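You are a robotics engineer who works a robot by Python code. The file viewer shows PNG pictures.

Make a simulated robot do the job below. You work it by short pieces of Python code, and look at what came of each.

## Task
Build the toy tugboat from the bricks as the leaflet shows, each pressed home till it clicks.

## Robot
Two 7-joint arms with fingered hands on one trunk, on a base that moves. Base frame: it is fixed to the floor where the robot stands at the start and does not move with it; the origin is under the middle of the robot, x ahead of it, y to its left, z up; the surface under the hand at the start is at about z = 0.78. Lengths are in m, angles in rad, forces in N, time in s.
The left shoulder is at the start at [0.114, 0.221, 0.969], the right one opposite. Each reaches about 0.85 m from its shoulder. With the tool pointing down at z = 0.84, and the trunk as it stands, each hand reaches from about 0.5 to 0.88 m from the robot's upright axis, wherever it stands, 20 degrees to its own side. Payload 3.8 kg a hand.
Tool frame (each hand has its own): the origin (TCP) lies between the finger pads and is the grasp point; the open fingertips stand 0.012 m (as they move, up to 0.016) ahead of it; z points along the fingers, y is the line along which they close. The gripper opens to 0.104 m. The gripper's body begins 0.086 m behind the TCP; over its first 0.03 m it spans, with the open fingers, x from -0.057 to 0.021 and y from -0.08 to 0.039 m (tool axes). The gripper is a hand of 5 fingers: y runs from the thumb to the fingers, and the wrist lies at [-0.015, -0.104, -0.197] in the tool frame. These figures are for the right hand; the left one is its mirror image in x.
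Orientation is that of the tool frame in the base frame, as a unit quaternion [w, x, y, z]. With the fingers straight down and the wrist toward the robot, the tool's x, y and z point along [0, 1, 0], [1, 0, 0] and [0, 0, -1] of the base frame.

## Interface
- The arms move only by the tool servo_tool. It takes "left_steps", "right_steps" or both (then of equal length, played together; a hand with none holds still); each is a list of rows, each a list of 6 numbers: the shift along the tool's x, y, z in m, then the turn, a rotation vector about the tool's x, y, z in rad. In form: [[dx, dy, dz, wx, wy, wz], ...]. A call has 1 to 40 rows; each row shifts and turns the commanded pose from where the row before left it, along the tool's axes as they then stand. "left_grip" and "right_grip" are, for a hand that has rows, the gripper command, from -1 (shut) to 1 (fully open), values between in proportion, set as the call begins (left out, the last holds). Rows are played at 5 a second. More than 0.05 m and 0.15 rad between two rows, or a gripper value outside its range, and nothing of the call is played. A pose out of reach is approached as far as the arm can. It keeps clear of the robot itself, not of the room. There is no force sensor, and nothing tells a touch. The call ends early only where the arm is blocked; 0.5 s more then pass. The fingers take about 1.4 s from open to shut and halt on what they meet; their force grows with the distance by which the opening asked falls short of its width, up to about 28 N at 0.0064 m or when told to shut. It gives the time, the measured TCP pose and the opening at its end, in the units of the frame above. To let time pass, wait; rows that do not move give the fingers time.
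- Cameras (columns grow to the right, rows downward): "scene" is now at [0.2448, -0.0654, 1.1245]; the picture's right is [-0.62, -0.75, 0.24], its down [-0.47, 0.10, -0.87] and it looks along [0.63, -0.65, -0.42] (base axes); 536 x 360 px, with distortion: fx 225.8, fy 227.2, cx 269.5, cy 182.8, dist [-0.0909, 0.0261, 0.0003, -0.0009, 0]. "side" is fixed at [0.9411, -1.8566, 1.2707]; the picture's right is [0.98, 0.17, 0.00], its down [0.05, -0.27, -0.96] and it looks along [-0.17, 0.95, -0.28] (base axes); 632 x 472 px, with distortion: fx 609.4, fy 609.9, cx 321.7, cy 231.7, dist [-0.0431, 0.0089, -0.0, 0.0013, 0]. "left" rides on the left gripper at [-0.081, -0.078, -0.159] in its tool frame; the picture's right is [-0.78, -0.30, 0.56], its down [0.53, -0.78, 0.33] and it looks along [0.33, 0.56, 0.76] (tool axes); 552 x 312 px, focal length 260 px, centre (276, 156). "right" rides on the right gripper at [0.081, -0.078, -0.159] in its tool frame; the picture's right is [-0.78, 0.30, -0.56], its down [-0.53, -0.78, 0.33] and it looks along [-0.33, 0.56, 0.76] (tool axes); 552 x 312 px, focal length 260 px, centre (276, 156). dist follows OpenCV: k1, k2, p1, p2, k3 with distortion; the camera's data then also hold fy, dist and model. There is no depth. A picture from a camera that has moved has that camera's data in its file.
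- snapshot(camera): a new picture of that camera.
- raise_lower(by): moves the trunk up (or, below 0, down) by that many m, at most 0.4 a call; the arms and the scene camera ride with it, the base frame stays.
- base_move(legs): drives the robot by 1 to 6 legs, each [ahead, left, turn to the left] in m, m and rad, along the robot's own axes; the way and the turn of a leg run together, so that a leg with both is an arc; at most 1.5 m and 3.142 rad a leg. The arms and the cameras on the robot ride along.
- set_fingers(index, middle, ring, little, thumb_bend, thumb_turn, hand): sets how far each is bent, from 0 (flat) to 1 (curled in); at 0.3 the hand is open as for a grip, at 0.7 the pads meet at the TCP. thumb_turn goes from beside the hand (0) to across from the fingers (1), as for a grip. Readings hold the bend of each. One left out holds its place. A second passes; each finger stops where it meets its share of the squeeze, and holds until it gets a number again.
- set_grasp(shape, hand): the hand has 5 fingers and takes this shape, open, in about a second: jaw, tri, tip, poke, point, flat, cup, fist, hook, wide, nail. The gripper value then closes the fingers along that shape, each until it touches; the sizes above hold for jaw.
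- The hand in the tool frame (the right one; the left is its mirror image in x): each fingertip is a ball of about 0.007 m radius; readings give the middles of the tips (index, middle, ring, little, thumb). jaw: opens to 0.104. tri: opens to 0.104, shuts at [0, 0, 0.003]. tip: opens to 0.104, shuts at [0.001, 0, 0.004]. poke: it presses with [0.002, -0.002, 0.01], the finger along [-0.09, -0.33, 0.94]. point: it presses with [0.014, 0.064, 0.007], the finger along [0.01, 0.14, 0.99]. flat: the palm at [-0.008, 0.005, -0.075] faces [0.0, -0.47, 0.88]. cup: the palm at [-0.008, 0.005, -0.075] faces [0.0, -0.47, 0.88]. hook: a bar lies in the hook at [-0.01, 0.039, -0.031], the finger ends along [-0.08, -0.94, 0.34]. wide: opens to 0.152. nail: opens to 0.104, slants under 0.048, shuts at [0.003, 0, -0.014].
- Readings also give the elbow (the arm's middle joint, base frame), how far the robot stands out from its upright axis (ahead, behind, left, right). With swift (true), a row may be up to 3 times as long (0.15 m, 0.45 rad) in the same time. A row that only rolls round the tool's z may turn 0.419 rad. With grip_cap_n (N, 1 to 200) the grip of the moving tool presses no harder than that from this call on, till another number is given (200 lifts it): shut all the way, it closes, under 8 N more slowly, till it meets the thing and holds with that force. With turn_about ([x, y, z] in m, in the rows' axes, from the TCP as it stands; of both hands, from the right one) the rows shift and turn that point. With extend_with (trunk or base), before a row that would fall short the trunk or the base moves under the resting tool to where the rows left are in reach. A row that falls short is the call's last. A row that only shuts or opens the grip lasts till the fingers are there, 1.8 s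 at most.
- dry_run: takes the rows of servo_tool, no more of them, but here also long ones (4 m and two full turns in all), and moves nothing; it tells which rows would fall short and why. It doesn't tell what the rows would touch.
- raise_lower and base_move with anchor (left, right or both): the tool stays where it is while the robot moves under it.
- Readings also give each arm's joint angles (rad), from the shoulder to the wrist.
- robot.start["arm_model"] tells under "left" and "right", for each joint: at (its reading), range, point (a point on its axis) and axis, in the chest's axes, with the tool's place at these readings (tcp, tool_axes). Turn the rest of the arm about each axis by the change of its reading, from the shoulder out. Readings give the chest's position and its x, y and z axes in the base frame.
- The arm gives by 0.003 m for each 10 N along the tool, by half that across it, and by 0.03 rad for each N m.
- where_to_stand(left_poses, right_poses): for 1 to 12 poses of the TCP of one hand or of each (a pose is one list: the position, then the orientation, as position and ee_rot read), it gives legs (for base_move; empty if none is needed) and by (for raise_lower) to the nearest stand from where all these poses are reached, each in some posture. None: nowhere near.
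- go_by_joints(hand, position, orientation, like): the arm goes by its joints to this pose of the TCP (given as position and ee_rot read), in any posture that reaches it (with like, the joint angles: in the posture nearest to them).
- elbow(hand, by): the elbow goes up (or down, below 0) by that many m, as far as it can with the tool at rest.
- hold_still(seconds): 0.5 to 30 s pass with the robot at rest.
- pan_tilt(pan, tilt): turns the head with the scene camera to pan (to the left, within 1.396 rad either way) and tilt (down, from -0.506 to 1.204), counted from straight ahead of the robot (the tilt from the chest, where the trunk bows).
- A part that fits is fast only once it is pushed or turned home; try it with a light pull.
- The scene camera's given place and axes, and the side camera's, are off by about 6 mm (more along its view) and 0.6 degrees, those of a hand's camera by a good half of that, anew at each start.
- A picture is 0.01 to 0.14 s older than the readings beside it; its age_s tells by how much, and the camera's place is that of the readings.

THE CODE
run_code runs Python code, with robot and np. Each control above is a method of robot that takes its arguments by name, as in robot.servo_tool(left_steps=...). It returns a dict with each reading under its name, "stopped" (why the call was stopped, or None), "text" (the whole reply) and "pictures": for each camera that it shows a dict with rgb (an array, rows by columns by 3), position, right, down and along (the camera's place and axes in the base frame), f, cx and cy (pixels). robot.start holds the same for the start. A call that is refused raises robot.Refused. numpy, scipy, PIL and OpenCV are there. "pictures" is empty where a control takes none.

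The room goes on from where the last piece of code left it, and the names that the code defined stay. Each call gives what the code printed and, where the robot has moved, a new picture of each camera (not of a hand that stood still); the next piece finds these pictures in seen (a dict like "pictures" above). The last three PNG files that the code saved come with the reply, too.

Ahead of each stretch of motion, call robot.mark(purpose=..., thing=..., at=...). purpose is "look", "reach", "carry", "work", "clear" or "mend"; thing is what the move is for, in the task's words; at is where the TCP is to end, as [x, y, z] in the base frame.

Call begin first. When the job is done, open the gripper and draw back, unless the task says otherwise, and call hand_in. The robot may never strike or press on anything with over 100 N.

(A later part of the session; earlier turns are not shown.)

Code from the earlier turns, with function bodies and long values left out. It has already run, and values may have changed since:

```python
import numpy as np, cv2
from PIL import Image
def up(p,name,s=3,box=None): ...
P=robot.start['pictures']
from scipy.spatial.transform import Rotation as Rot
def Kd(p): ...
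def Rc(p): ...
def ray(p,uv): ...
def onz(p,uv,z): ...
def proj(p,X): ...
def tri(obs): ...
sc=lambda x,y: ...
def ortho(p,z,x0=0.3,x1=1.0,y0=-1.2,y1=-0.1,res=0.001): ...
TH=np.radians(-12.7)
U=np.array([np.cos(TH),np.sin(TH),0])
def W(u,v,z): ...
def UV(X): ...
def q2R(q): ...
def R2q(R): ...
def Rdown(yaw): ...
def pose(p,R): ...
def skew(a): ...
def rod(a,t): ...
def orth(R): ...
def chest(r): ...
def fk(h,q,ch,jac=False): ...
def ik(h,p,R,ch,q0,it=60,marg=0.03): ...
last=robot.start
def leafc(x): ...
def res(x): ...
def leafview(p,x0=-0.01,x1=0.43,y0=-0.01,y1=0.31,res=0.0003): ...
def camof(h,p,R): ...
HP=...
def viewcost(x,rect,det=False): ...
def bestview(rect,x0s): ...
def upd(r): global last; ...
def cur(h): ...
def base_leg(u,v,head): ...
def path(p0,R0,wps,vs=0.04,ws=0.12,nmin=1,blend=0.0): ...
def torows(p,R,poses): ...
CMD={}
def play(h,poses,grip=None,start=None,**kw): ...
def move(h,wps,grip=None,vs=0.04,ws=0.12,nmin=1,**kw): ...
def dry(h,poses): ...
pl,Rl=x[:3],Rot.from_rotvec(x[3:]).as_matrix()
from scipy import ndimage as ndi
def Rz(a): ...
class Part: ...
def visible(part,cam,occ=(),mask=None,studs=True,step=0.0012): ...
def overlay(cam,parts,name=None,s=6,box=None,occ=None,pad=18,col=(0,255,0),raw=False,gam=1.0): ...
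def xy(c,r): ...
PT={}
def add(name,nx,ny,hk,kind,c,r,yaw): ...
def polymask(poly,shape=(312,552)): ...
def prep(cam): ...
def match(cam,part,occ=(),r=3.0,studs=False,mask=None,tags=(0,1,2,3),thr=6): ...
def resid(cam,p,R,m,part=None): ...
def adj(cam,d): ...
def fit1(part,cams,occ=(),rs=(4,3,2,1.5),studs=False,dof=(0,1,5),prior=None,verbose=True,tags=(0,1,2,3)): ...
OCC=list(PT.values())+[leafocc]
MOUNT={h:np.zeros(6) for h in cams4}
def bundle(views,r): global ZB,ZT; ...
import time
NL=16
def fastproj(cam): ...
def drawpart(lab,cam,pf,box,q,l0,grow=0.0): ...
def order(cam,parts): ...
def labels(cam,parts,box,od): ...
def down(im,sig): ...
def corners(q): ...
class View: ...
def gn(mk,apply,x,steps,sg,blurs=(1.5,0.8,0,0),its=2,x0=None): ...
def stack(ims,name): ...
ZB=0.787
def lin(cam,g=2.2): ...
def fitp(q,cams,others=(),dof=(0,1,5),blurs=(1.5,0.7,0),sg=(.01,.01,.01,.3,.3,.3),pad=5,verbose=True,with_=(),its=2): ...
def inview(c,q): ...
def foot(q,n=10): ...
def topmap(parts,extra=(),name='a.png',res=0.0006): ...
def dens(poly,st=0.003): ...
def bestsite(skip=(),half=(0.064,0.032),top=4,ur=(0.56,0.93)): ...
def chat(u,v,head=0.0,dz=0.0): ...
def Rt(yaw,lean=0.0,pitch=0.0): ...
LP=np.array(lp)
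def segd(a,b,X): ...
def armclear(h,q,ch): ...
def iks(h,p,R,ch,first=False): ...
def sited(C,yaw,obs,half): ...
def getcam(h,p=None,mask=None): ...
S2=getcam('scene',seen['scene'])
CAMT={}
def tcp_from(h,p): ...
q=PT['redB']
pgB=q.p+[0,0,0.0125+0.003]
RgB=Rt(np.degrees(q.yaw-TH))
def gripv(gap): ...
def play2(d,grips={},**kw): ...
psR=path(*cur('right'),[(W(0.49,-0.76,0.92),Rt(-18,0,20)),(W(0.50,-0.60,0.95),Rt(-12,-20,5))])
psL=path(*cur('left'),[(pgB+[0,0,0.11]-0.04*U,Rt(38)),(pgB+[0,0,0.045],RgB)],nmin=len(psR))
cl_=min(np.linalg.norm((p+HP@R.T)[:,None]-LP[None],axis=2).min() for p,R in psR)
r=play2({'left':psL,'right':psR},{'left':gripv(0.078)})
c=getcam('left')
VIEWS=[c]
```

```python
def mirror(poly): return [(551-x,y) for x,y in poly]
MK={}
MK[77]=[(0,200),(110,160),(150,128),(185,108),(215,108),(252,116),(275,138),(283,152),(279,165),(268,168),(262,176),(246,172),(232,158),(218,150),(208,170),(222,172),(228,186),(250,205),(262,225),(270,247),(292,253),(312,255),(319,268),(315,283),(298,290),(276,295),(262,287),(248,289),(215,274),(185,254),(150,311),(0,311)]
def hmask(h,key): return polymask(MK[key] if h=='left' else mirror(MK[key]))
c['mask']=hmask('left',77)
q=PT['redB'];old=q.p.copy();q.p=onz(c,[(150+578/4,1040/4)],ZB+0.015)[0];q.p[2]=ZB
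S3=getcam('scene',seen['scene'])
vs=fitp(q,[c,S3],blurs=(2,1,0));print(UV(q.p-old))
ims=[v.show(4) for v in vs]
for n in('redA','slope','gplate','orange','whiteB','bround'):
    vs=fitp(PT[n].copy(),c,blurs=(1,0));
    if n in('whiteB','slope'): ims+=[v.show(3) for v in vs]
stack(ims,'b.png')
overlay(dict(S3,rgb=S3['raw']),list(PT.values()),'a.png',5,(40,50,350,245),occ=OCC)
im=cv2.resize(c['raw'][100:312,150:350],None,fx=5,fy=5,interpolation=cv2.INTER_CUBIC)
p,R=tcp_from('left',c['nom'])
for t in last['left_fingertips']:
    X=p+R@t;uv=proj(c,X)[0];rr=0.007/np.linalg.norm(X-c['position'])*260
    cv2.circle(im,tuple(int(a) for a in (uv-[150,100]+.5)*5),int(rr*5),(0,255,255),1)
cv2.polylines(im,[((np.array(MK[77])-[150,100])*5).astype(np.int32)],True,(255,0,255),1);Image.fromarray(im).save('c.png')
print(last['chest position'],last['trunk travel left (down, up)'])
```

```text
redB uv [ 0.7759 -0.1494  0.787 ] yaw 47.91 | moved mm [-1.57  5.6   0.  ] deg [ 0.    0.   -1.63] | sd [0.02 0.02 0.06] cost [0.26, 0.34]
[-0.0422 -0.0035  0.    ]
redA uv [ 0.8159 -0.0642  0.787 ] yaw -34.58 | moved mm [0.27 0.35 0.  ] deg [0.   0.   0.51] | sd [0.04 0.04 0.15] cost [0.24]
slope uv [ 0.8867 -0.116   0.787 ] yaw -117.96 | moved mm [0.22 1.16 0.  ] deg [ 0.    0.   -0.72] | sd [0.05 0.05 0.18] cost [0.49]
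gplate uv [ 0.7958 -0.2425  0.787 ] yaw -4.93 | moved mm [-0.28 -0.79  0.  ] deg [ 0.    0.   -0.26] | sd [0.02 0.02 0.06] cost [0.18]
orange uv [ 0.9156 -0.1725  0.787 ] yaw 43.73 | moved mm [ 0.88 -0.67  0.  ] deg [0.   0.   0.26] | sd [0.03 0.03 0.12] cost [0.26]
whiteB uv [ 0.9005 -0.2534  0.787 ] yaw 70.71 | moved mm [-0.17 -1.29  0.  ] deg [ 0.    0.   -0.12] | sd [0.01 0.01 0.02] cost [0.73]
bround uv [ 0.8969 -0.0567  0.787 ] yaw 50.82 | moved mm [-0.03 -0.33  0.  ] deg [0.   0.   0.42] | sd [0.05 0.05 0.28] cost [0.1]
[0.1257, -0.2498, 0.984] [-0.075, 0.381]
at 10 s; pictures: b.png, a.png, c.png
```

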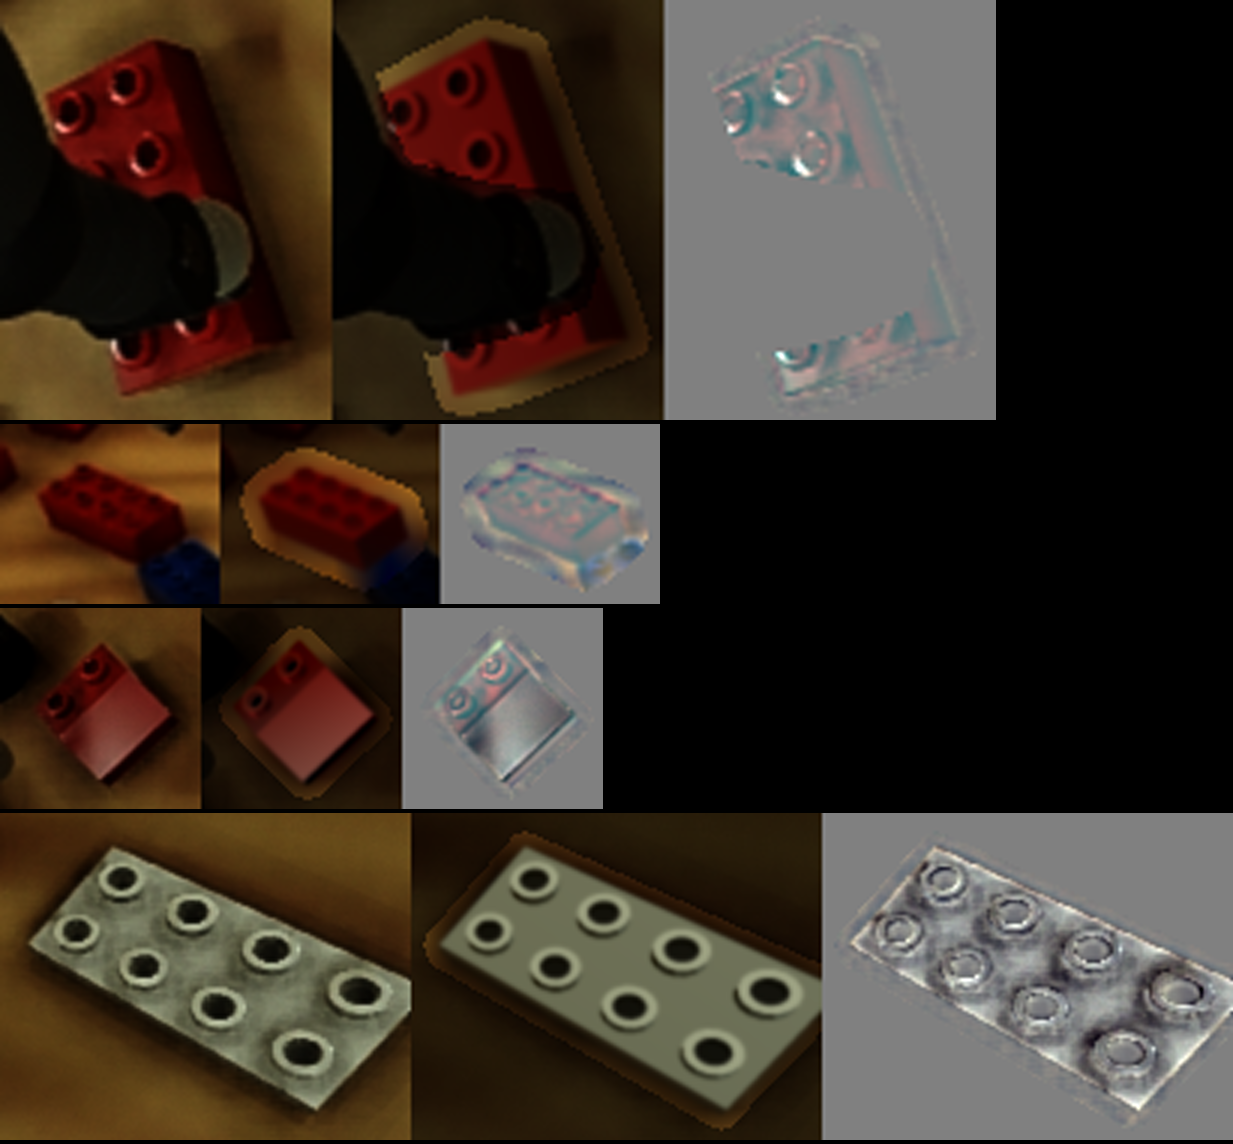

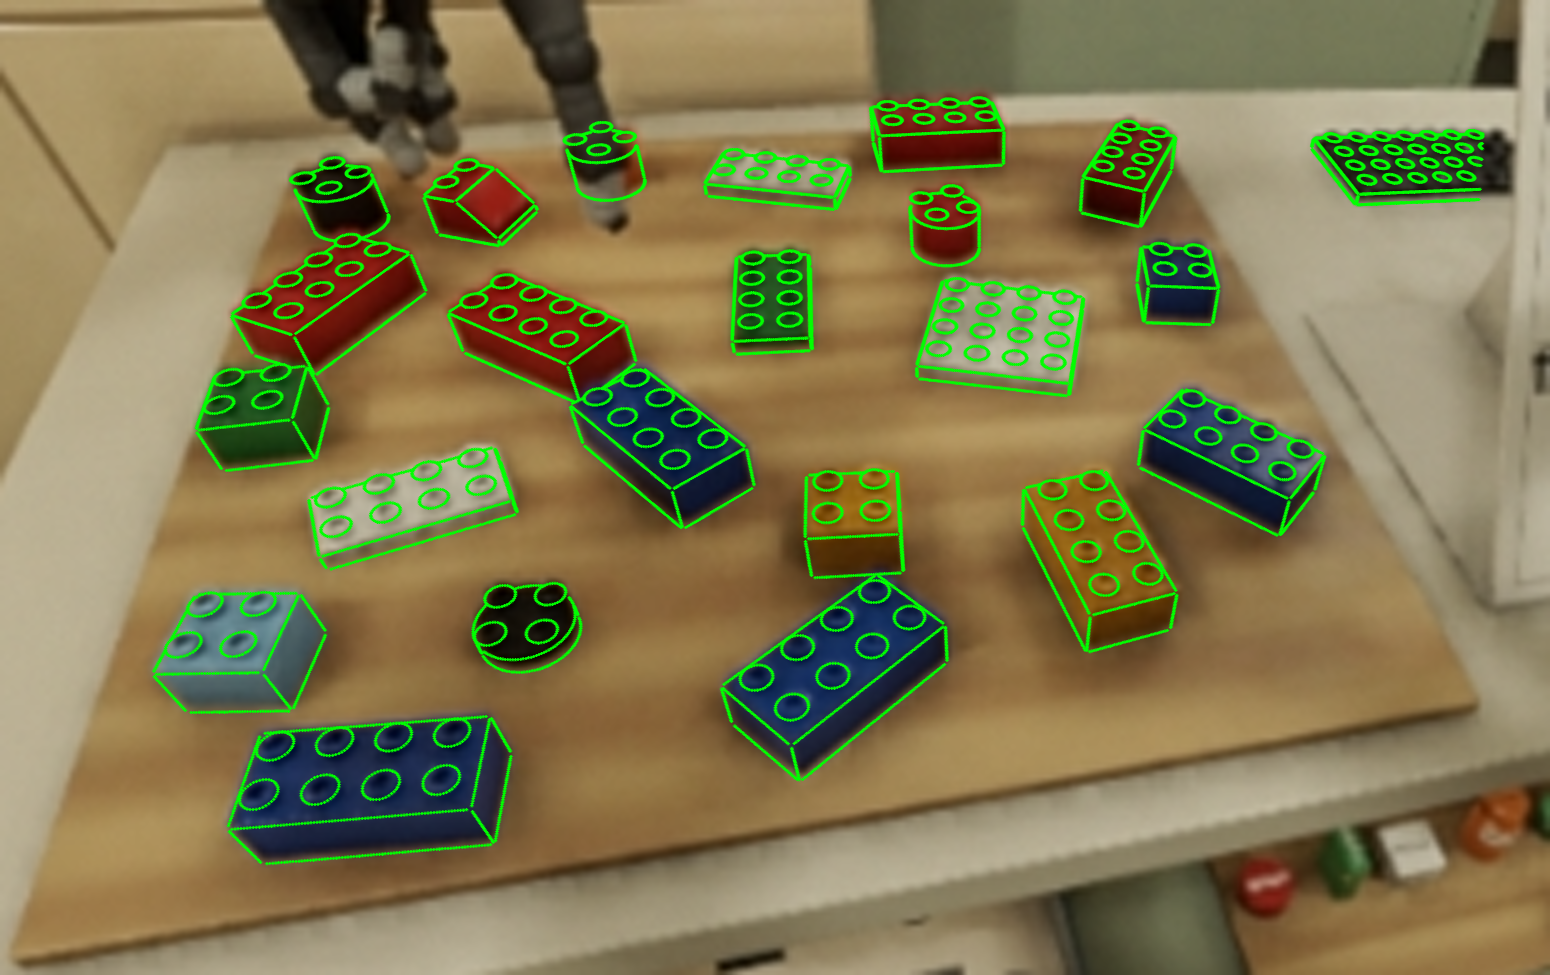

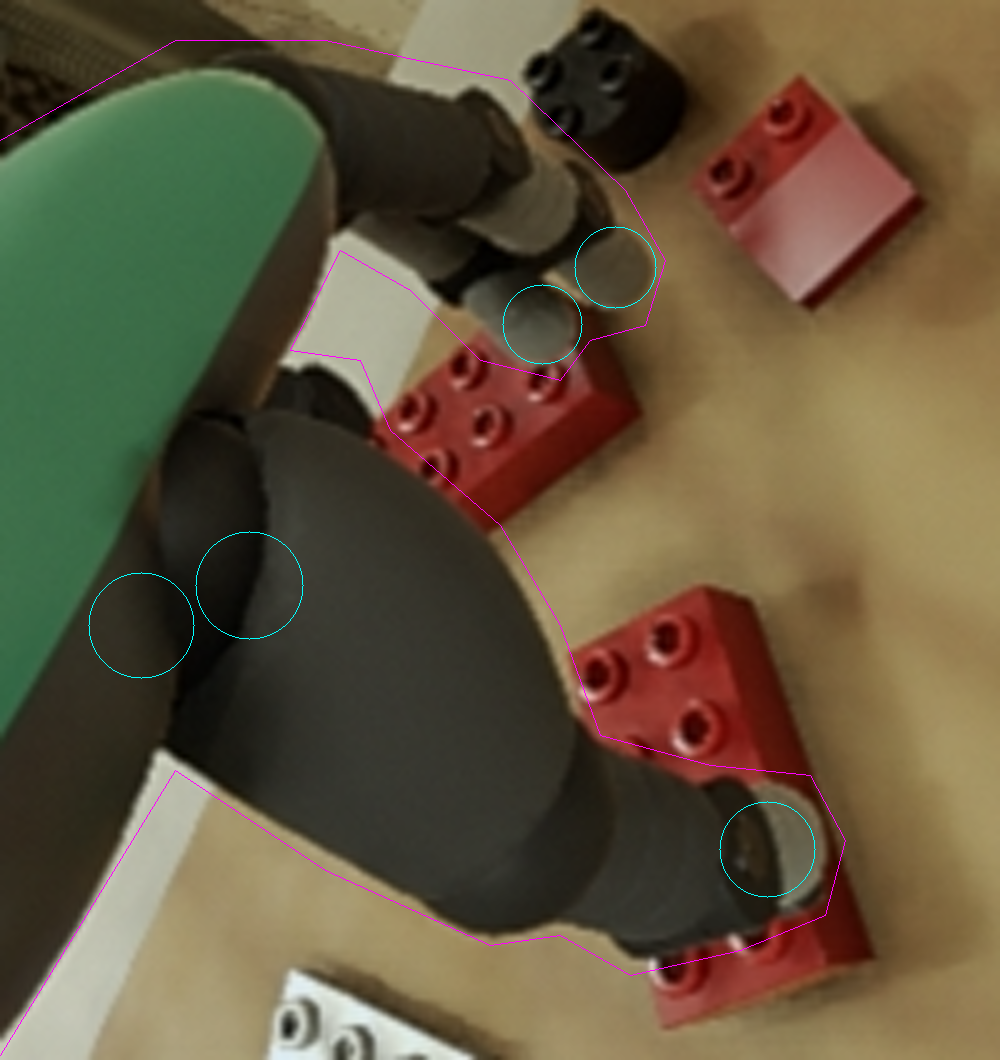

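```python
for n in('redB','gplate','whiteB','orange'): fitp(PT[n].copy(),c,blurs=(0,0),dof=(0,1,2,5))
def est(h):
    return tcp_from(h,robot.snapshot(camera=h)['pictures'][h]) if h not in CAMS or CAMS[h]['clock']!=last['clock'] else tcp_from(h,CAMS[h]['nom'])
CAMS={}
def look(h,key=None):
    c=getcam(h);c['clock']=last['clock']
    if key is not None: c['mask']=hmask(h,key)
    c['tips']=np.array(last[h+'_fingertips']) if h in('left','right') else None
    CAMS[h]=c;VIEWS.append(c);return c
q=PT['redB'];fitp(q,c,blurs=(0,))
RgB=Rt(np.degrees(q.yaw-TH));pgB=q.p+[0,0,0.0175]+RgB@[-0.0004,0.0015,0]
st=est('left');print(UV(st[0]),UV(pgB))
ps=path(*st,[(pgB+[0,0,0.03],RgB)],vs=0.02,nmin=4)+path(pgB+[0,0,0.03],RgB,[(pgB,RgB)],vs=0.012,nmin=4)
robot.mark(purpose='reach',thing='red 2x4 brick',at=list(pgB))
r=play('left',ps,gripv(0.073),start=st)
c=look('left',77);q2=q.copy();fitp(q2,c,blurs=(1,0))
p,R=est('left');print('brick in tool',R.T@(q2.p-p)*1e3,last['left_fingertips'])
overlay(dict(c,rgb=c['raw']),[q2,PT['blueD']],'a.png',5,(170,110,400,312),raw=False);
```

```text
redB uv [ 0.7759 -0.1494  0.7871] yaw 47.80 | moved mm [-0.05  0.04  0.15] deg [ 0.    0.   -0.11] | sd [0.03 0.08 0.14 0.06] cost [0.26]
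gplate uv [ 0.7959 -0.2425  0.7879] yaw -4.93 | moved mm [-0.19 -0.86  0.92] deg [ 0.    0.   -0.26] | sd [0.02 0.03 0.14 0.06] cost [0.18]
whiteB uv [ 0.8999 -0.2534  0.7887] yaw 70.72 | moved mm [-0.71 -1.34  1.65] deg [ 0.    0.   -0.11] | sd [0.02 0.01 0.06 0.02] cost [0.68]
orange uv [ 0.9149 -0.1731  0.7884] yaw 43.71 | moved mm [ 0.24 -1.29  1.44] deg [0.   0.   0.24] | sd [0.12 0.08 0.22 0.12] cost [0.26]
redB uv [ 0.7759 -0.1493  0.787 ] yaw 47.83 | moved mm [-0.07  0.09  0.  ] deg [ 0.    0.   -0.07] | sd [0.02 0.02 0.06] cost [0.26]
[ 0.8166 -0.1495  0.8475] [ 0.7772 -0.1485  0.8045]
left at [ 0.7803 -0.1441  0.8045] err mm [3.1 4.4 0. ] deg [ 0.5  -0.37 -0.16] gap 0.0731 t 12.7
redB uv [ 0.776  -0.1507  0.787 ] yaw 47.32 | moved mm [ 0.18 -1.38  0.  ] deg [ 0.    0.   -0.51] | sd [0.04 0.04 0.11] cost [0.47]
brick in tool [-0.7582 -4.761  17.1799] [[-0.0086, 0.0438, 0.0035], [0.0085, 0.0434, 0.0046], [0.0252, -0.0069, -0.0552], [0.0359, -0.0081, -0.0624], [0.0002, -0.0448, 0.0025]]
at 13 s; pictures: scene, left, side, a.png
```

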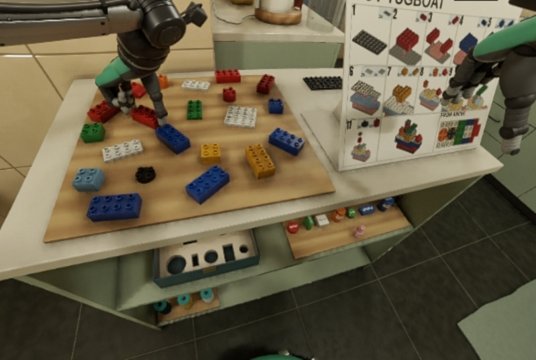

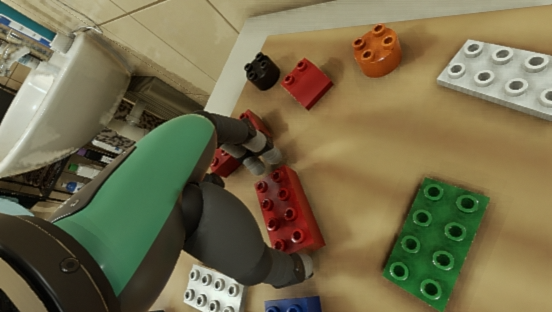

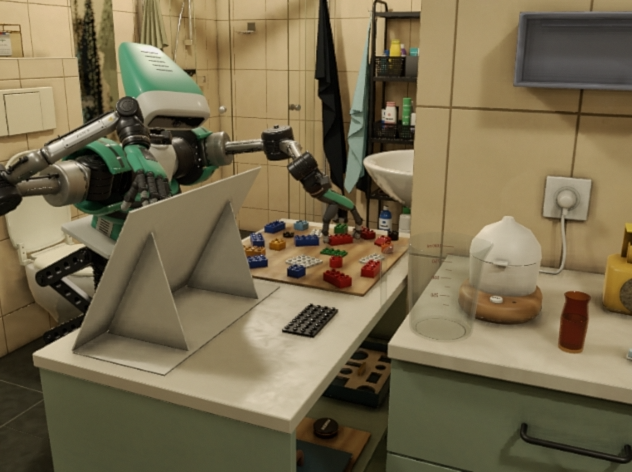

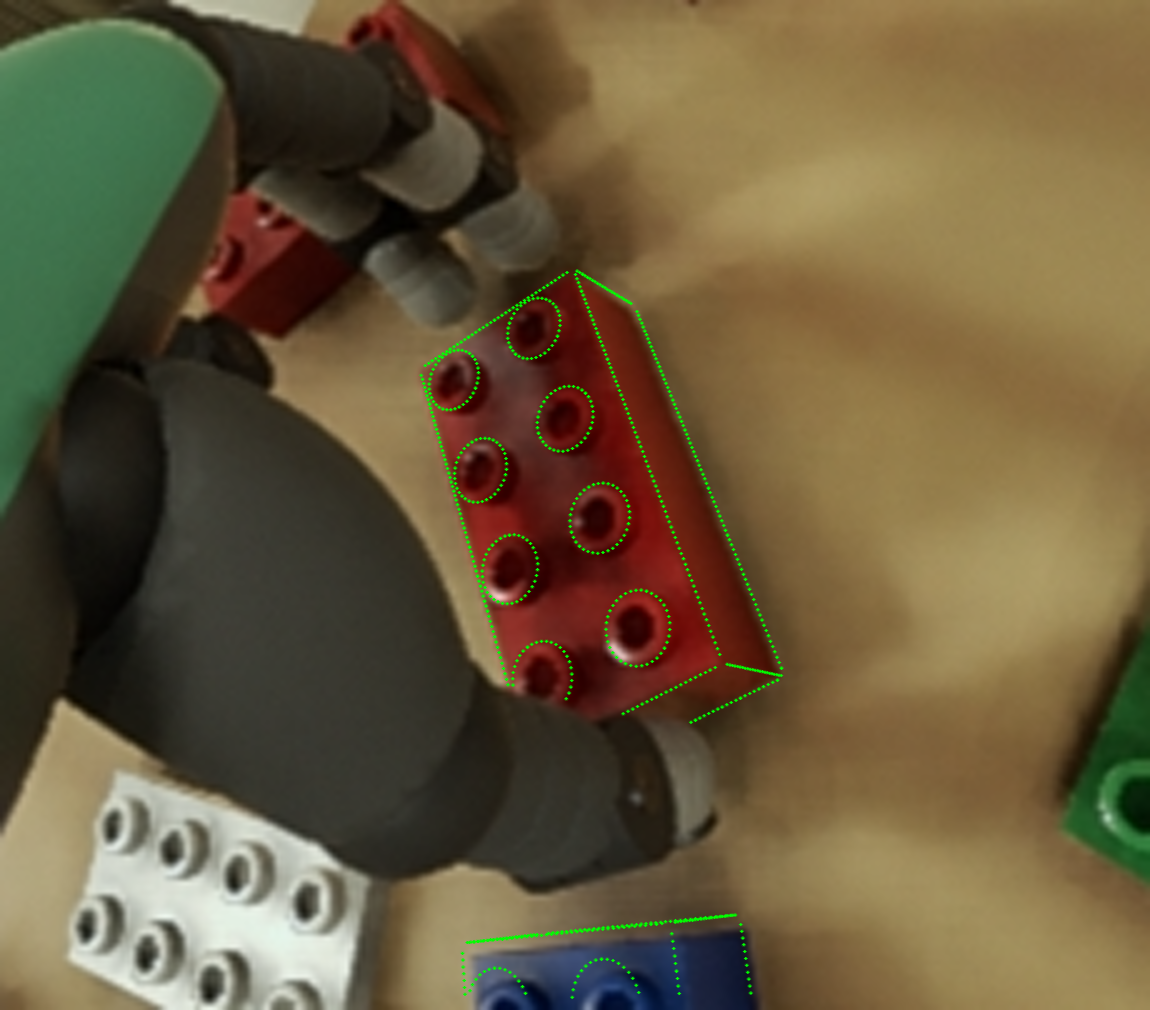

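```python
def rows(h,rw,grip=None,**kw):
    a={h+'_steps':[[float(x) for x in r] for r in rw]}
    if grip is not None: a[h+'_grip']=float(grip)
    r=upd(robot.servo_tool(**a,**kw));print(h,'at',UV(cur(h)[0]),'gap',last[h+'_finger_gap'],'t',last['clock']);return r
Z6=[0.]*6
rows('left',[[0,-0.003,0,0,0,0],Z6,Z6],-1)
print(last['left_fingertips'],last['left_bend'])
c=look('left',77);q2=q.copy();fitp(q2,c,blurs=(1.5,0.7,0),dof=(0,1,2,3,4,5))
p,R=est('left');print('brick in tool',R.T@(q2.p-p)*1e3,UV(p))
overlay(dict(c,rgb=c['raw']),[q2,PT['blueD']],'a.png',5,(170,110,400,312),raw=False);
```

```text
left at [ 0.7784 -0.1456  0.8063] gap 0.0565 t 13.7
[[-0.0091, 0.0325, 0.0046], [0.0076, 0.033, 0.0032], [0.0252, -0.0069, -0.0552], [0.0367, -0.0087, -0.0619], [0.0008, -0.0383, 0.0031]] [0.5, 0.5, 0.95, 0.96, 0.46, 0.99]
redB uv [ 0.7769 -0.1381  0.7719] yaw 42.52 | moved mm [  1.07  11.24 -15.13] deg [ 4.26 -7.5  -5.47] | sd [0.14 0.21 0.28 0.34 0.4  0.22] cost [0.48]
brick in tool [ 6.3998  6.9724 34.0708] [ 0.7768 -0.1478  0.8059]
at 14 s; pictures: scene, left, side, a.png
```

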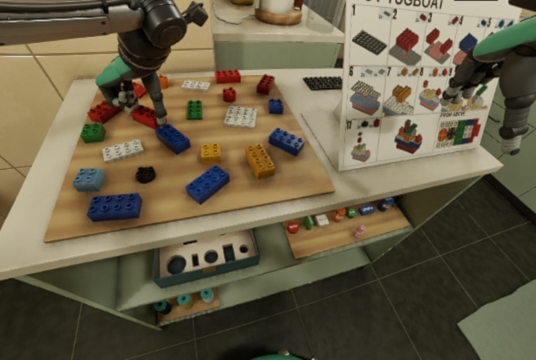

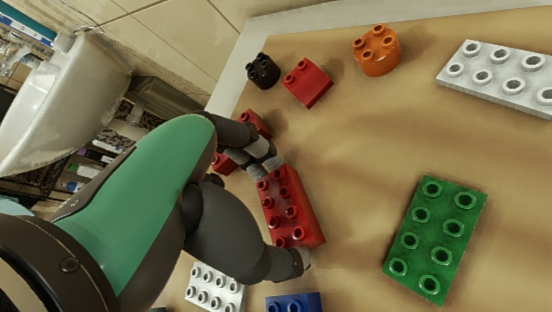

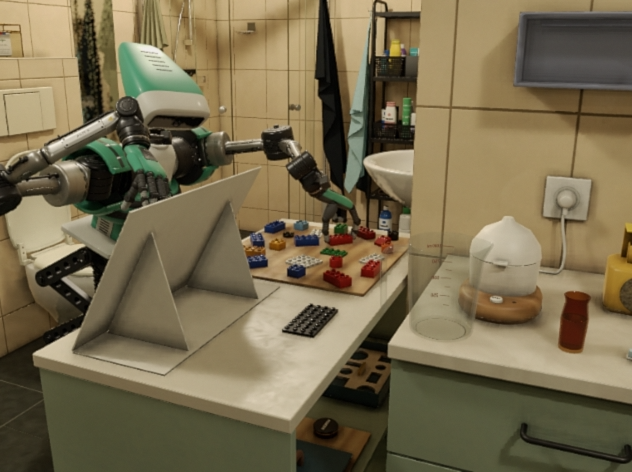

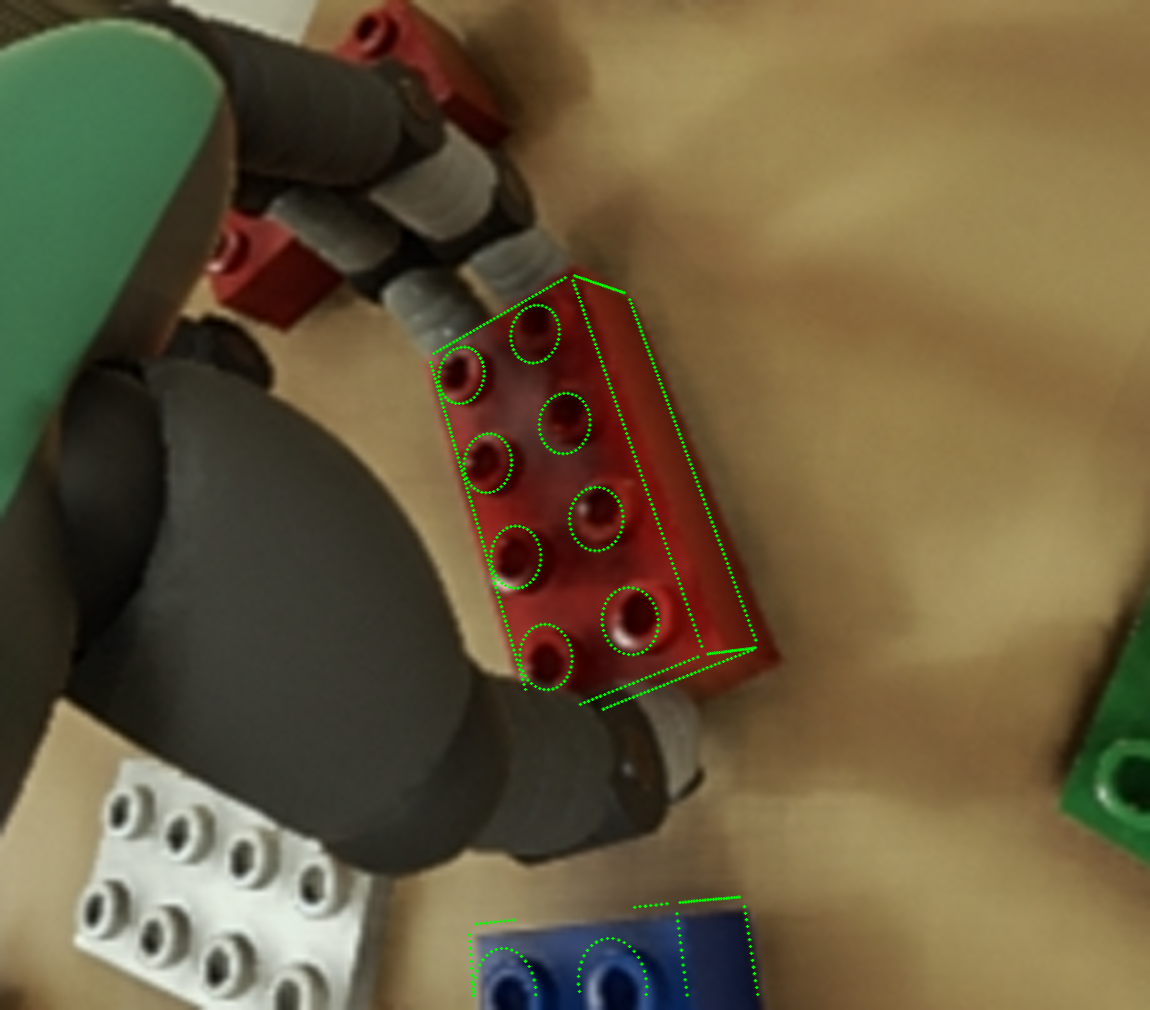

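```python
MK[64]=[(0,200),(110,160),(150,128),(185,108),(215,108),(252,117),(262,133),(274,139),(280,153),(287,163),(283,168),(268,176),(256,183),(246,176),(240,168),(222,156),(216,152),(208,170),(222,172),(228,186),(250,205),(262,225),(267,243),(290,245),(302,245),(311,250),(314,268),(304,279),(276,286),(262,284),(248,289),(215,274),(185,254),(150,311),(0,311)]
c['mask']=hmask('left',64)
ims=[]
for dof in[(0,1,5),(0,1,2,5),(0,1,2,3,4,5)]:
    q2=q.copy();vs=fitp(q2,c,blurs=(1.5,0.7,0,0),dof=dof,sg=(.01,.01,.002,.05,.05,.3));ims.append(vs[0].show(5));print('brick in tool',R.T@(q2.p-p)*1e3)
stack(ims[::2],'a.png')
im=cv2.resize(c['raw'][120:300,200:340],None,fx=7,fy=7,interpolation=cv2.INTER_CUBIC)
for t in np.array(last['left_fingertips'])[[0,1,4]]:
    X=p+R@t;uv=proj(c,X)[0];rr=0.007/np.linalg.norm(X-c['position'])*260
    cv2.circle(im,tuple(int(a) for a in (uv-[200,120]+.5)*7),int(rr*7),(0,255,255),1)
Image.fromarray(im).save('b.png');up(seen['scene'],'c.png',10,(100,70,200,150))
```

```text
redB uv [ 0.776  -0.1508  0.787 ] yaw 46.90 | moved mm [ 0.11 -1.49  0.  ] deg [ 0.    0.   -0.93] | sd [0.05 0.05 0.12] cost [0.46]
brick in tool [-1.4521 -2.9712 18.8514]
redB uv [ 0.7752 -0.1465  0.7811] yaw 46.83 | moved mm [-0.69  2.82 -5.87] deg [ 0.  0. -1.] | sd [0.06 0.25 0.32 0.14] cost [0.47]
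brick in tool [ 2.0435 -0.3666 24.7432]
redB uv [ 0.7765 -0.1411  0.7763] yaw 43.54 | moved mm [  0.68   8.25 -10.71] deg [ 3.91 -5.11 -4.34] | sd [0.12 0.26 0.32 0.3  0.29 0.19] cost [0.45]
brick in tool [ 4.679   4.5309 29.6236]
at 14 s; pictures: a.png, b.png, c.png
```

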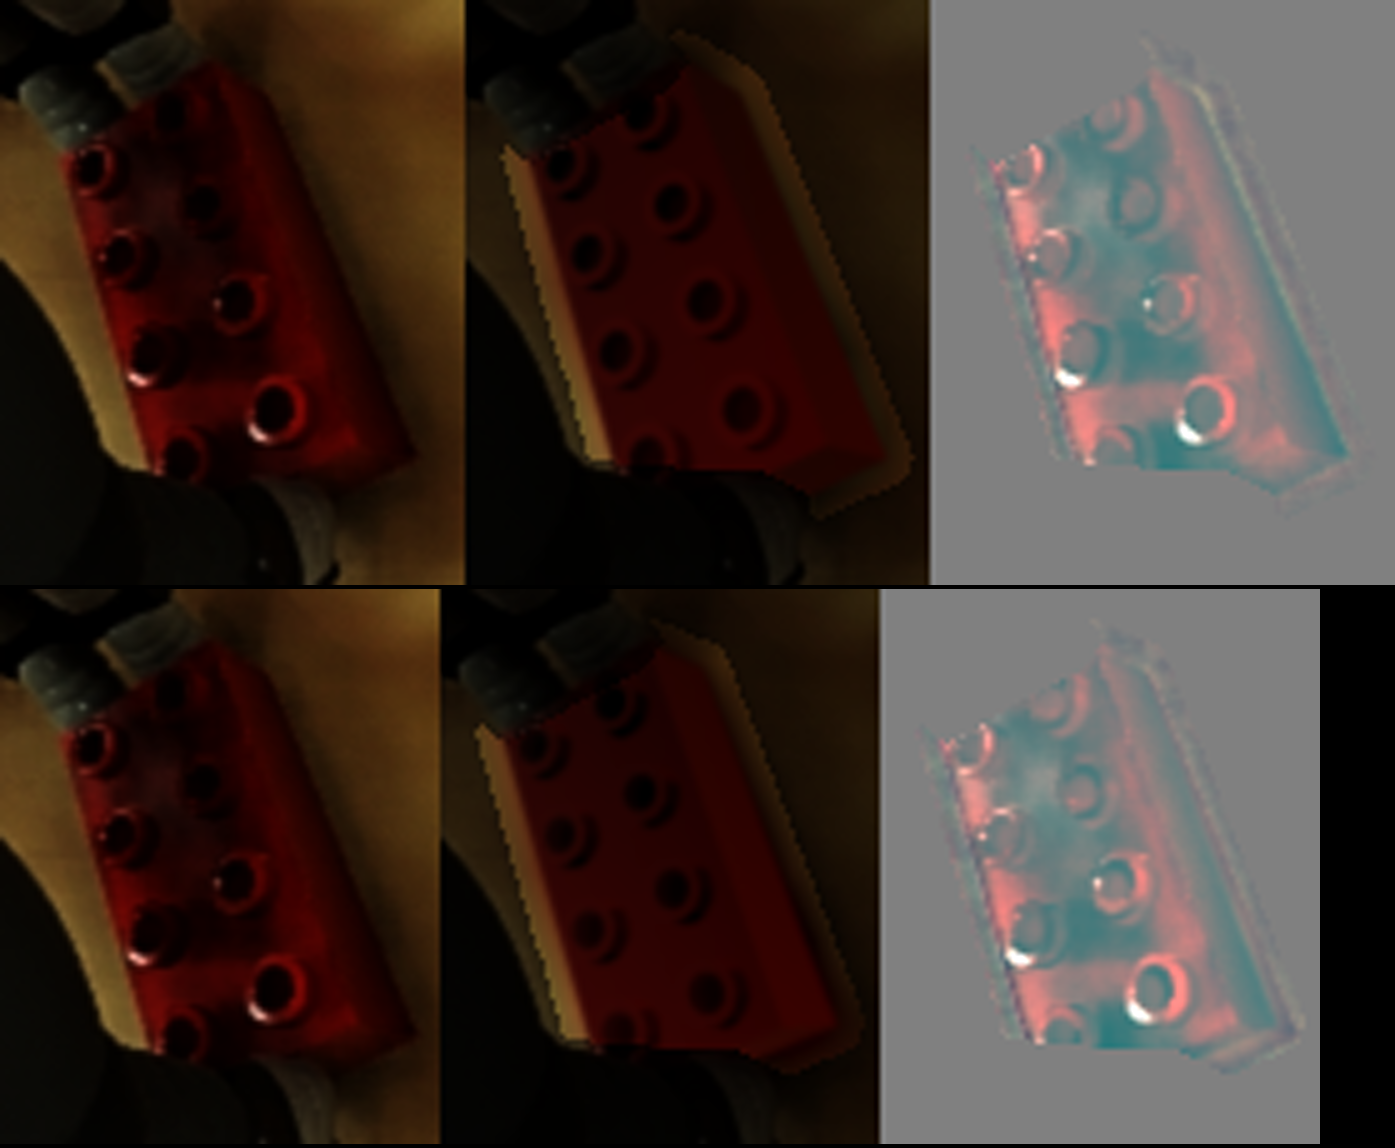

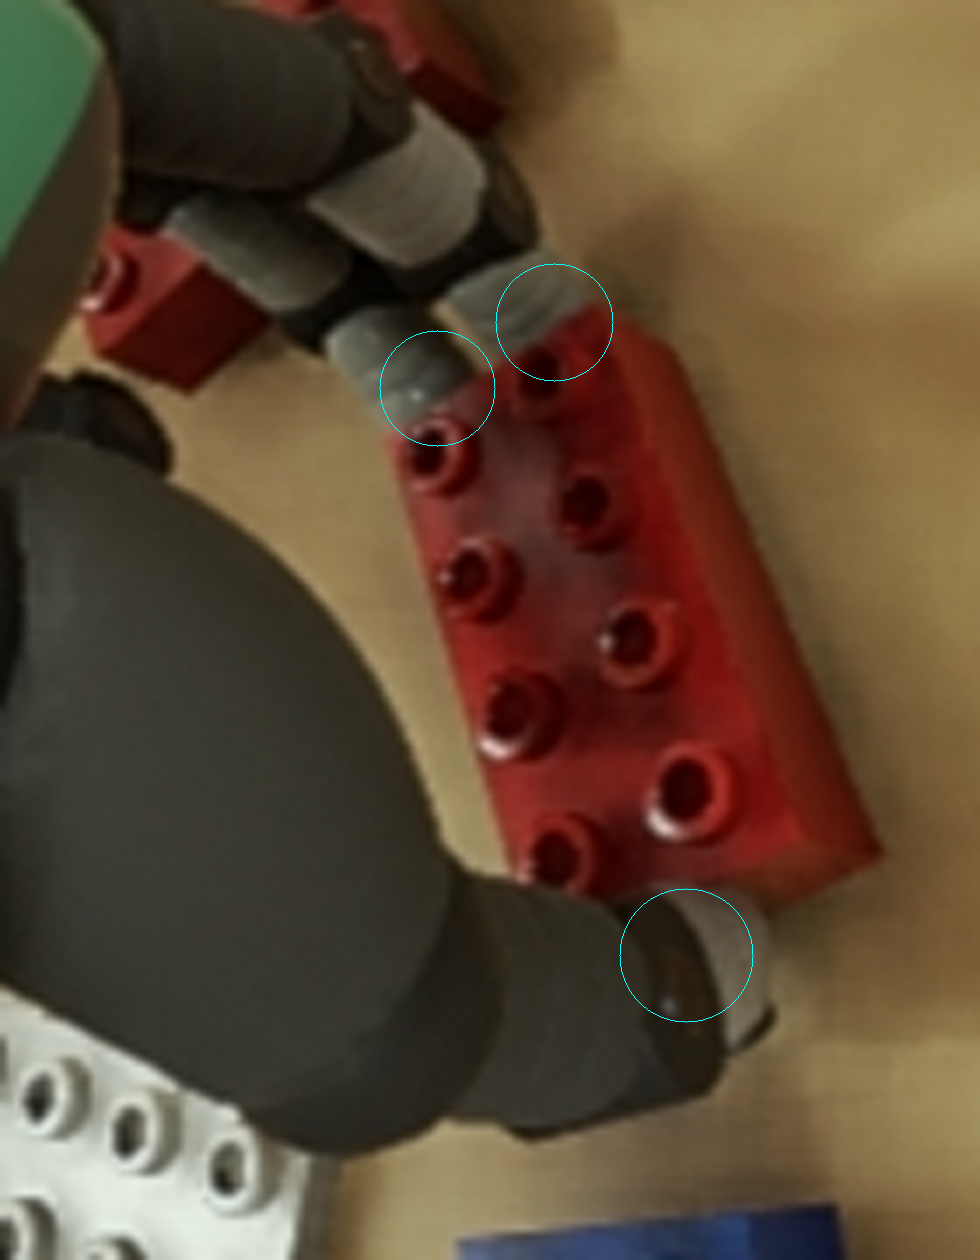

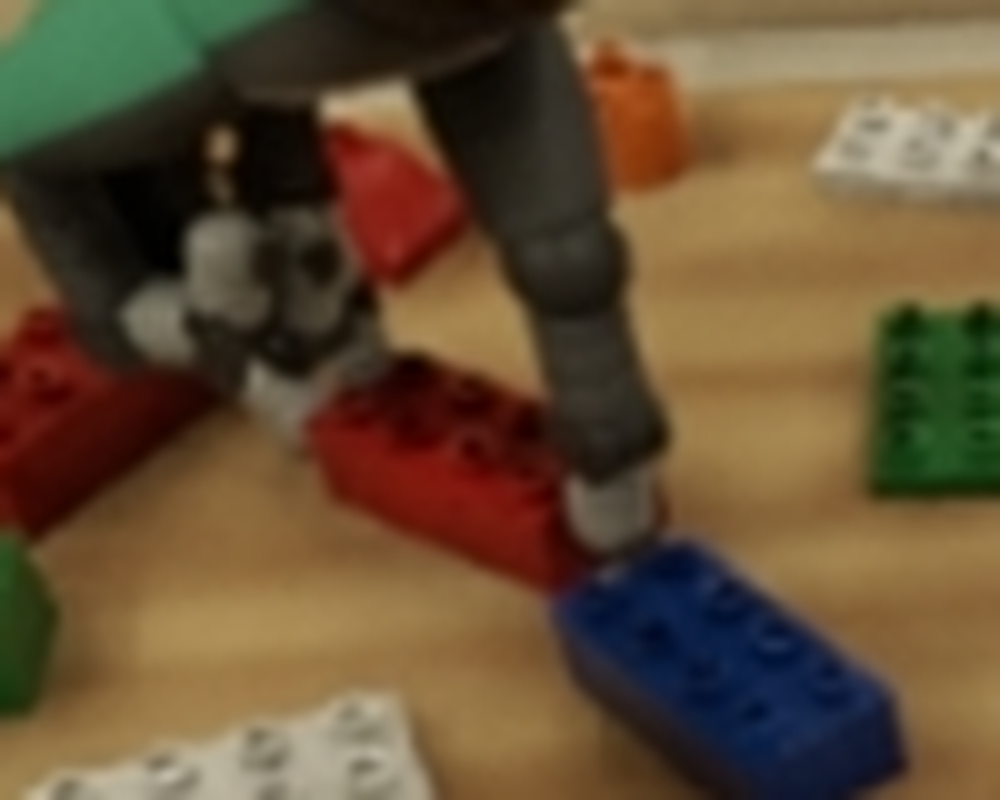

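```python
import scipy.sparse as sps
class View:
    """photometric residuals (high-passed) of parts in one picture; colours and background are solved linearly"""
    HP=2.0;GAM=True
    def __init__(s,cam,parts,focus=None,pad=7,sig=0.75,blur=0.0,mask=None):
        s.parts=parts;focus=parts if focus is None else focus
        uv=proj(cam,np.vstack([corners(q) for q in focus]));Hh,Ww=cam['rgb'].shape[:2]
        s.box=b=(max(0,int(uv[:,0].min())-pad-3),max(0,int(uv[:,1].min())-pad-3),min(Ww,int(uv[:,0].max())+pad+4),min(Hh,int(uv[:,1].max())+pad+4))
        s.ok=b[2]-b[0]>12 and b[3]-b[1]>12
        if not s.ok: return
        im=cam['rgb'].astype(np.float32)
        if blur: im=cv2.GaussianBlur(im,(0,0),blur)
        s.im=im[b[1]:b[3],b[0]:b[2]];s.sig=np.hypot(sig,blur);s.od=order(cam,parts);s.hps=s.HP+1.5*blur
        lf=labels(cam,focus,b,range(len(focus)));m=down((lf>0).astype(np.float32),0.3)>0.3
        m=ndi.distance_transform_edt(~m)<=pad if m.any() else m
        for mk in(mask,cam.get('mask')):
            if mk is not None: m&=~(ndi.binary_dilation(mk,iterations=int(round(blur*1.5))) if blur>0.4 else mk)[b[1]:b[3],b[0]:b[2]]
        s.m=m;s.ok=m.sum()>80;s.w=np.ones(m.sum())
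        if not s.ok: return
        s.mb=cv2.GaussianBlur(m.astype(np.float32),(0,0),s.hps,borderType=cv2.BORDER_CONSTANT)[m][:,None]
        lum=cv2.GaussianBlur(s.im.max(2),(0,0),1.5+blur)[m];s.g=(8/np.sqrt(lum+12)).astype(np.float32)[:,None]
        s.y0=s.im[m];s.y=s.hp(s.y0)
        yy,xx=np.nonzero(m);sp=max(16,2*pad)
        gx,gy=np.meshgrid(np.arange(0,m.shape[1]+sp,sp),np.arange(0,m.shape[0]+sp,sp))
        B=np.maximum(0,1-abs(xx[:,None]-gx.ravel())/sp)*np.maximum(0,1-abs(yy[:,None]-gy.ravel())/sp);s.B=B[:,B.sum(0)>1e-6].astype(np.float32)
    def hp(s,A):
        A=A.astype(np.float32);out=np.empty_like(A)
        for i in range(0,A.shape[1],4):
            a=A[:,i:i+4];im=np.zeros(s.m.shape+(a.shape[1],),np.float32);im[s.m]=a
            out[:,i:i+4]=a-0.93*cv2.GaussianBlur(im,(0,0),s.hps,borderType=cv2.BORDER_CONSTANT).reshape(im.shape)[s.m]/s.mb
        return out*s.g
    def lin(s,cam):
        lab=labels(cam,s.parts,s.box,s.od);ids=np.nonzero(np.bincount(lab.ravel()))[0];ids=ids[ids>0]
        F=np.stack([down((lab==k).astype(np.float32),s.sig)[s.m] for k in ids],1) if len(ids) else np.zeros((len(s.y),0))
        al=F.sum(1);Bg=np.c_[s.B,np.ones(len(al))]
        pid=(ids-1)//NL;Pm=(pid[:,None]==np.unique(pid)[None]).astype(float)
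        ex=s.B*al[:,None];ke=ex.sum(0)>2
        A0=np.c_[F,F@Pm,Bg*(1-al)[:,None],ex[:,ke]];A=s.hp(A0).astype(float)
        nF,nP,nB=F.shape[1],Pm.shape[1],Bg.shape[1]
        reg=np.r_[np.full(nF,0.03),np.full(nP,1e-4),np.full(nB-1,0.05),1e-4,np.full(ke.sum(),0.1)]
        for it in range(3):
            Aw=A*s.w[:,None];N=A.T@Aw+np.diag(reg);c=np.linalg.solve(N,Aw.T@s.y);e=s.y-A@c;n=np.linalg.norm(e,axis=1)
            s.sc=max(np.median(n),2);s.w=1/(1+(n/(3.0*s.sc))**2)
        s.A,s.N,s.e,s.fit=A,N,e,A0@c
        s.pal=np.zeros((2+NL*len(s.parts),4),np.float32);base=c[nF:nF+nP]
        for k,i in enumerate(np.unique(pid)): s.pal[1+NL*i:1+NL*(i+1),:3]=base[k]
        s.pal[ids,:3]+=c[:nF];s.pal[1:,3]=1;s.bg=Bg@c[nF+nP:nF+nP+nB];s.fg=s.B[:,ke]@c[nF+nP+nB:]
        s.cost=np.mean(np.log1p((n/8)**2))
    def render(s,cam):
        im=down(s.pal[labels(cam,s.parts,s.box,s.od)],s.sig)[s.m];return im[:,:3]+(1-im[:,3:])*s.bg+im[:,3:]*s.fg
    def normal(s,J):
        k=J.shape[2];Jf=s.hp(J.reshape(len(J),-1)).astype(float);J=Jf.reshape(-1,3,k);Jp=(Jf-s.A@np.linalg.solve(s.N,(s.A*s.w[:,None]).T@Jf)).reshape(-1,3,k)
        sc=1/(2.5*s.sc*s.sig/0.75)**2
        return np.einsum('ick,icl->kl',Jp*s.w[:,None,None],J)*sc,np.einsum('ick,ic->k',J*s.w[:,None,None],s.e)*sc
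    def show(s,z=6):
        f=s.im.copy();f[s.m]=s.fit;f[~s.m]*=0.2;d=np.full_like(f,128);d[s.m]=128+4*s.e
        ga=lambda a:255*(np.maximum(a,0)/255/1.307)**(1/2.2)
        return cv2.resize(np.clip(np.hstack([ga(s.im),ga(f),d]),0,255).astype(np.uint8),None,fx=z,fy=z,interpolation=cv2.INTER_CUBIC)
ims=[];t0=time.time()
for dof in[(0,1,5),(0,1,2,5),(0,1,2,3,4,5)]:
    q2=q.copy();vs=fitp(q2,c,blurs=(1.5,0.7,0,0),dof=dof,sg=(.01,.01,.004,.1,.1,.3));ims.append(vs[0].show(5));print('brick in tool',R.T@(q2.p-p)*1e3)
stack(ims[::2],'a.png');print(time.time()-t0)
ce=dict(c,rgb=c['raw'])
for dof in[(0,1,5),(0,1,2,5),(0,1,2,3,4,5)]:
    q2=q.copy();fit1(q2,ce,rs=(3,2,1.5,1.5),dof=dof,prior=(.01,.01,.004,.1,.1,.3));print('brick in tool',R.T@(q2.p-p)*1e3)
for cc in(VIEWS[0],VIEWS[1],c):
  for n in('gplate','orange','whiteB','slope'): fitp(PT[n].copy(),cc,blurs=(1,0,0),dof=(0,1,2,3,4,5))
```

```text
redB uv [ 0.7756 -0.1503  0.787 ] yaw 47.47 | moved mm [-0.25 -0.98  0.  ] deg [ 0.    0.   -0.37] | sd [0.03 0.03 0.09] cost [0.42]
brick in tool [-0.8392 -2.8381 18.8521]
redB uv [ 0.7756 -0.1498  0.7863] yaw 47.44 | moved mm [-0.29 -0.53 -0.7 ] deg [ 0.    0.   -0.39] | sd [0.04 0.15 0.21 0.09] cost [0.42]
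brick in tool [-0.5044 -2.5304 19.5509]
redB uv [ 0.7756 -0.1498  0.7864] yaw 47.37 | moved mm [-0.3  -0.48 -0.56] deg [ 0.39  0.1  -0.46] | sd [0.1  0.2  0.23 0.19 0.21 0.13] cost [0.42]
brick in tool [-0.4643 -2.4984 19.4191]
6.787420749664307
redB: uv [ 0.7755 -0.1502  0.787 ] yaw 47.54 | moved mm [-0.37 -0.87  0.  ] deg [ 0.    0.   -0.29] | n 191/194 med 0.22
brick in tool [-0.679 -2.833 18.852]
redB: uv [ 0.7753 -0.1488  0.7842] yaw 47.46 | moved mm [-0.6   0.57 -2.81] deg [ 0.    0.   -0.37] | n 195/197 med 0.11
brick in tool [ 0.4647 -1.9489 21.67  ]
redB: uv [ 0.7754 -0.1486  0.7841] yaw 47.20 | moved mm [-0.49  0.73 -2.91] deg [ 0.44 -0.54 -0.63] | n 194/197 med 0.11
brick in tool [ 0.4953 -1.7561 21.772 ]
gplate uv [ 0.796  -0.2423  0.7882] yaw -4.93 | moved mm [-0.08 -0.61  1.16] deg [ 1.36 -0.52 -0.25] | sd [0.04 0.05 0.13 0.21 0.2  0.06] cost [0.35]
orange uv [ 0.9151 -0.1729  0.7882] yaw 43.62 | moved mm [ 0.36 -1.07  1.18] deg [0.08 0.03 0.16] | sd [0.14 0.11 0.19 0.22 0.21 0.13] cost [0.32]
whiteB uv [ 0.8999 -0.2534  0.7885] yaw 70.76 | moved mm [-0.74 -1.27  1.54] deg [ 0.19  0.65 -0.07] | sd [0.03 0.02 0.06 0.09 0.1  0.03] cost [0.73]
slope uv [ 0.8872 -0.1128  0.7839] yaw -115.82 | moved mm [ 0.72  4.4  -3.11] deg [7.05 0.2  1.59] | sd [0.17 0.18 0.31 0.48 0.46 0.39] cost [0.43]
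gplate uv [ 0.7957 -0.2435  0.7919] yaw -5.09 | moved mm [-0.41 -1.84  4.92] deg [-4.34  0.21 -0.42] | sd [0.03 0.03 0.1  0.15 0.17 0.05] cost [0.47]
orange uv [ 0.9151 -0.1732  0.7865] yaw 43.34 | moved mm [ 0.41 -1.4  -0.54] deg [ 0.35 -0.3  -0.13] | sd [0.15 0.08 0.14 0.14 0.14 0.11] cost [0.43]
whiteB uv [ 0.9015 -0.2532  0.7845] yaw 70.38 | moved mm [ 0.84 -1.1  -2.47] deg [-1.04 -0.03 -0.46] | sd [0.11 0.03 0.15 0.1  0.11 0.08] cost [1.1]
slope uv [ 0.8852 -0.1192  0.7858] yaw -118.06 | moved mm [-1.34 -1.99 -1.22] deg [-10.02   6.11  -0.9 ] | sd [0.16 0.15 0.18 0.25 0.26 0.3 ] cost [0.36]
gplate uv [ 0.7956 -0.2428  0.7915] yaw -4.94 | moved mm [-0.43 -1.15  4.53] deg [ 0.98 -0.95 -0.26] | sd [0.03 0.03 0.1  0.2  0.2  0.04] cost [0.43]
orange uv [ 0.9152 -0.173   0.7865] yaw 43.21 | moved mm [ 0.47 -1.23 -0.52] deg [ 0.24 -0.49 -0.26] | sd [0.16 0.09 0.15 0.15 0.14 0.11] cost [0.41]
whiteB uv [ 0.9007 -0.2535  0.7853] yaw 70.94 | moved mm [ 0.03 -1.45 -1.66] deg [ 0.27 -0.24  0.1 ] | sd [0.07 0.01 0.09 0.08 0.07 0.05] cost [0.76]
slope uv [ 0.8886 -0.1147  0.782 ] yaw -118.15 | moved mm [ 2.05  2.48 -5.  ] deg [-2.43  0.75 -0.91] | sd [0.21 0.17 0.19 0.4  0.36 0.33] cost [0.32]
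at 14 s; pictures: a.png
```

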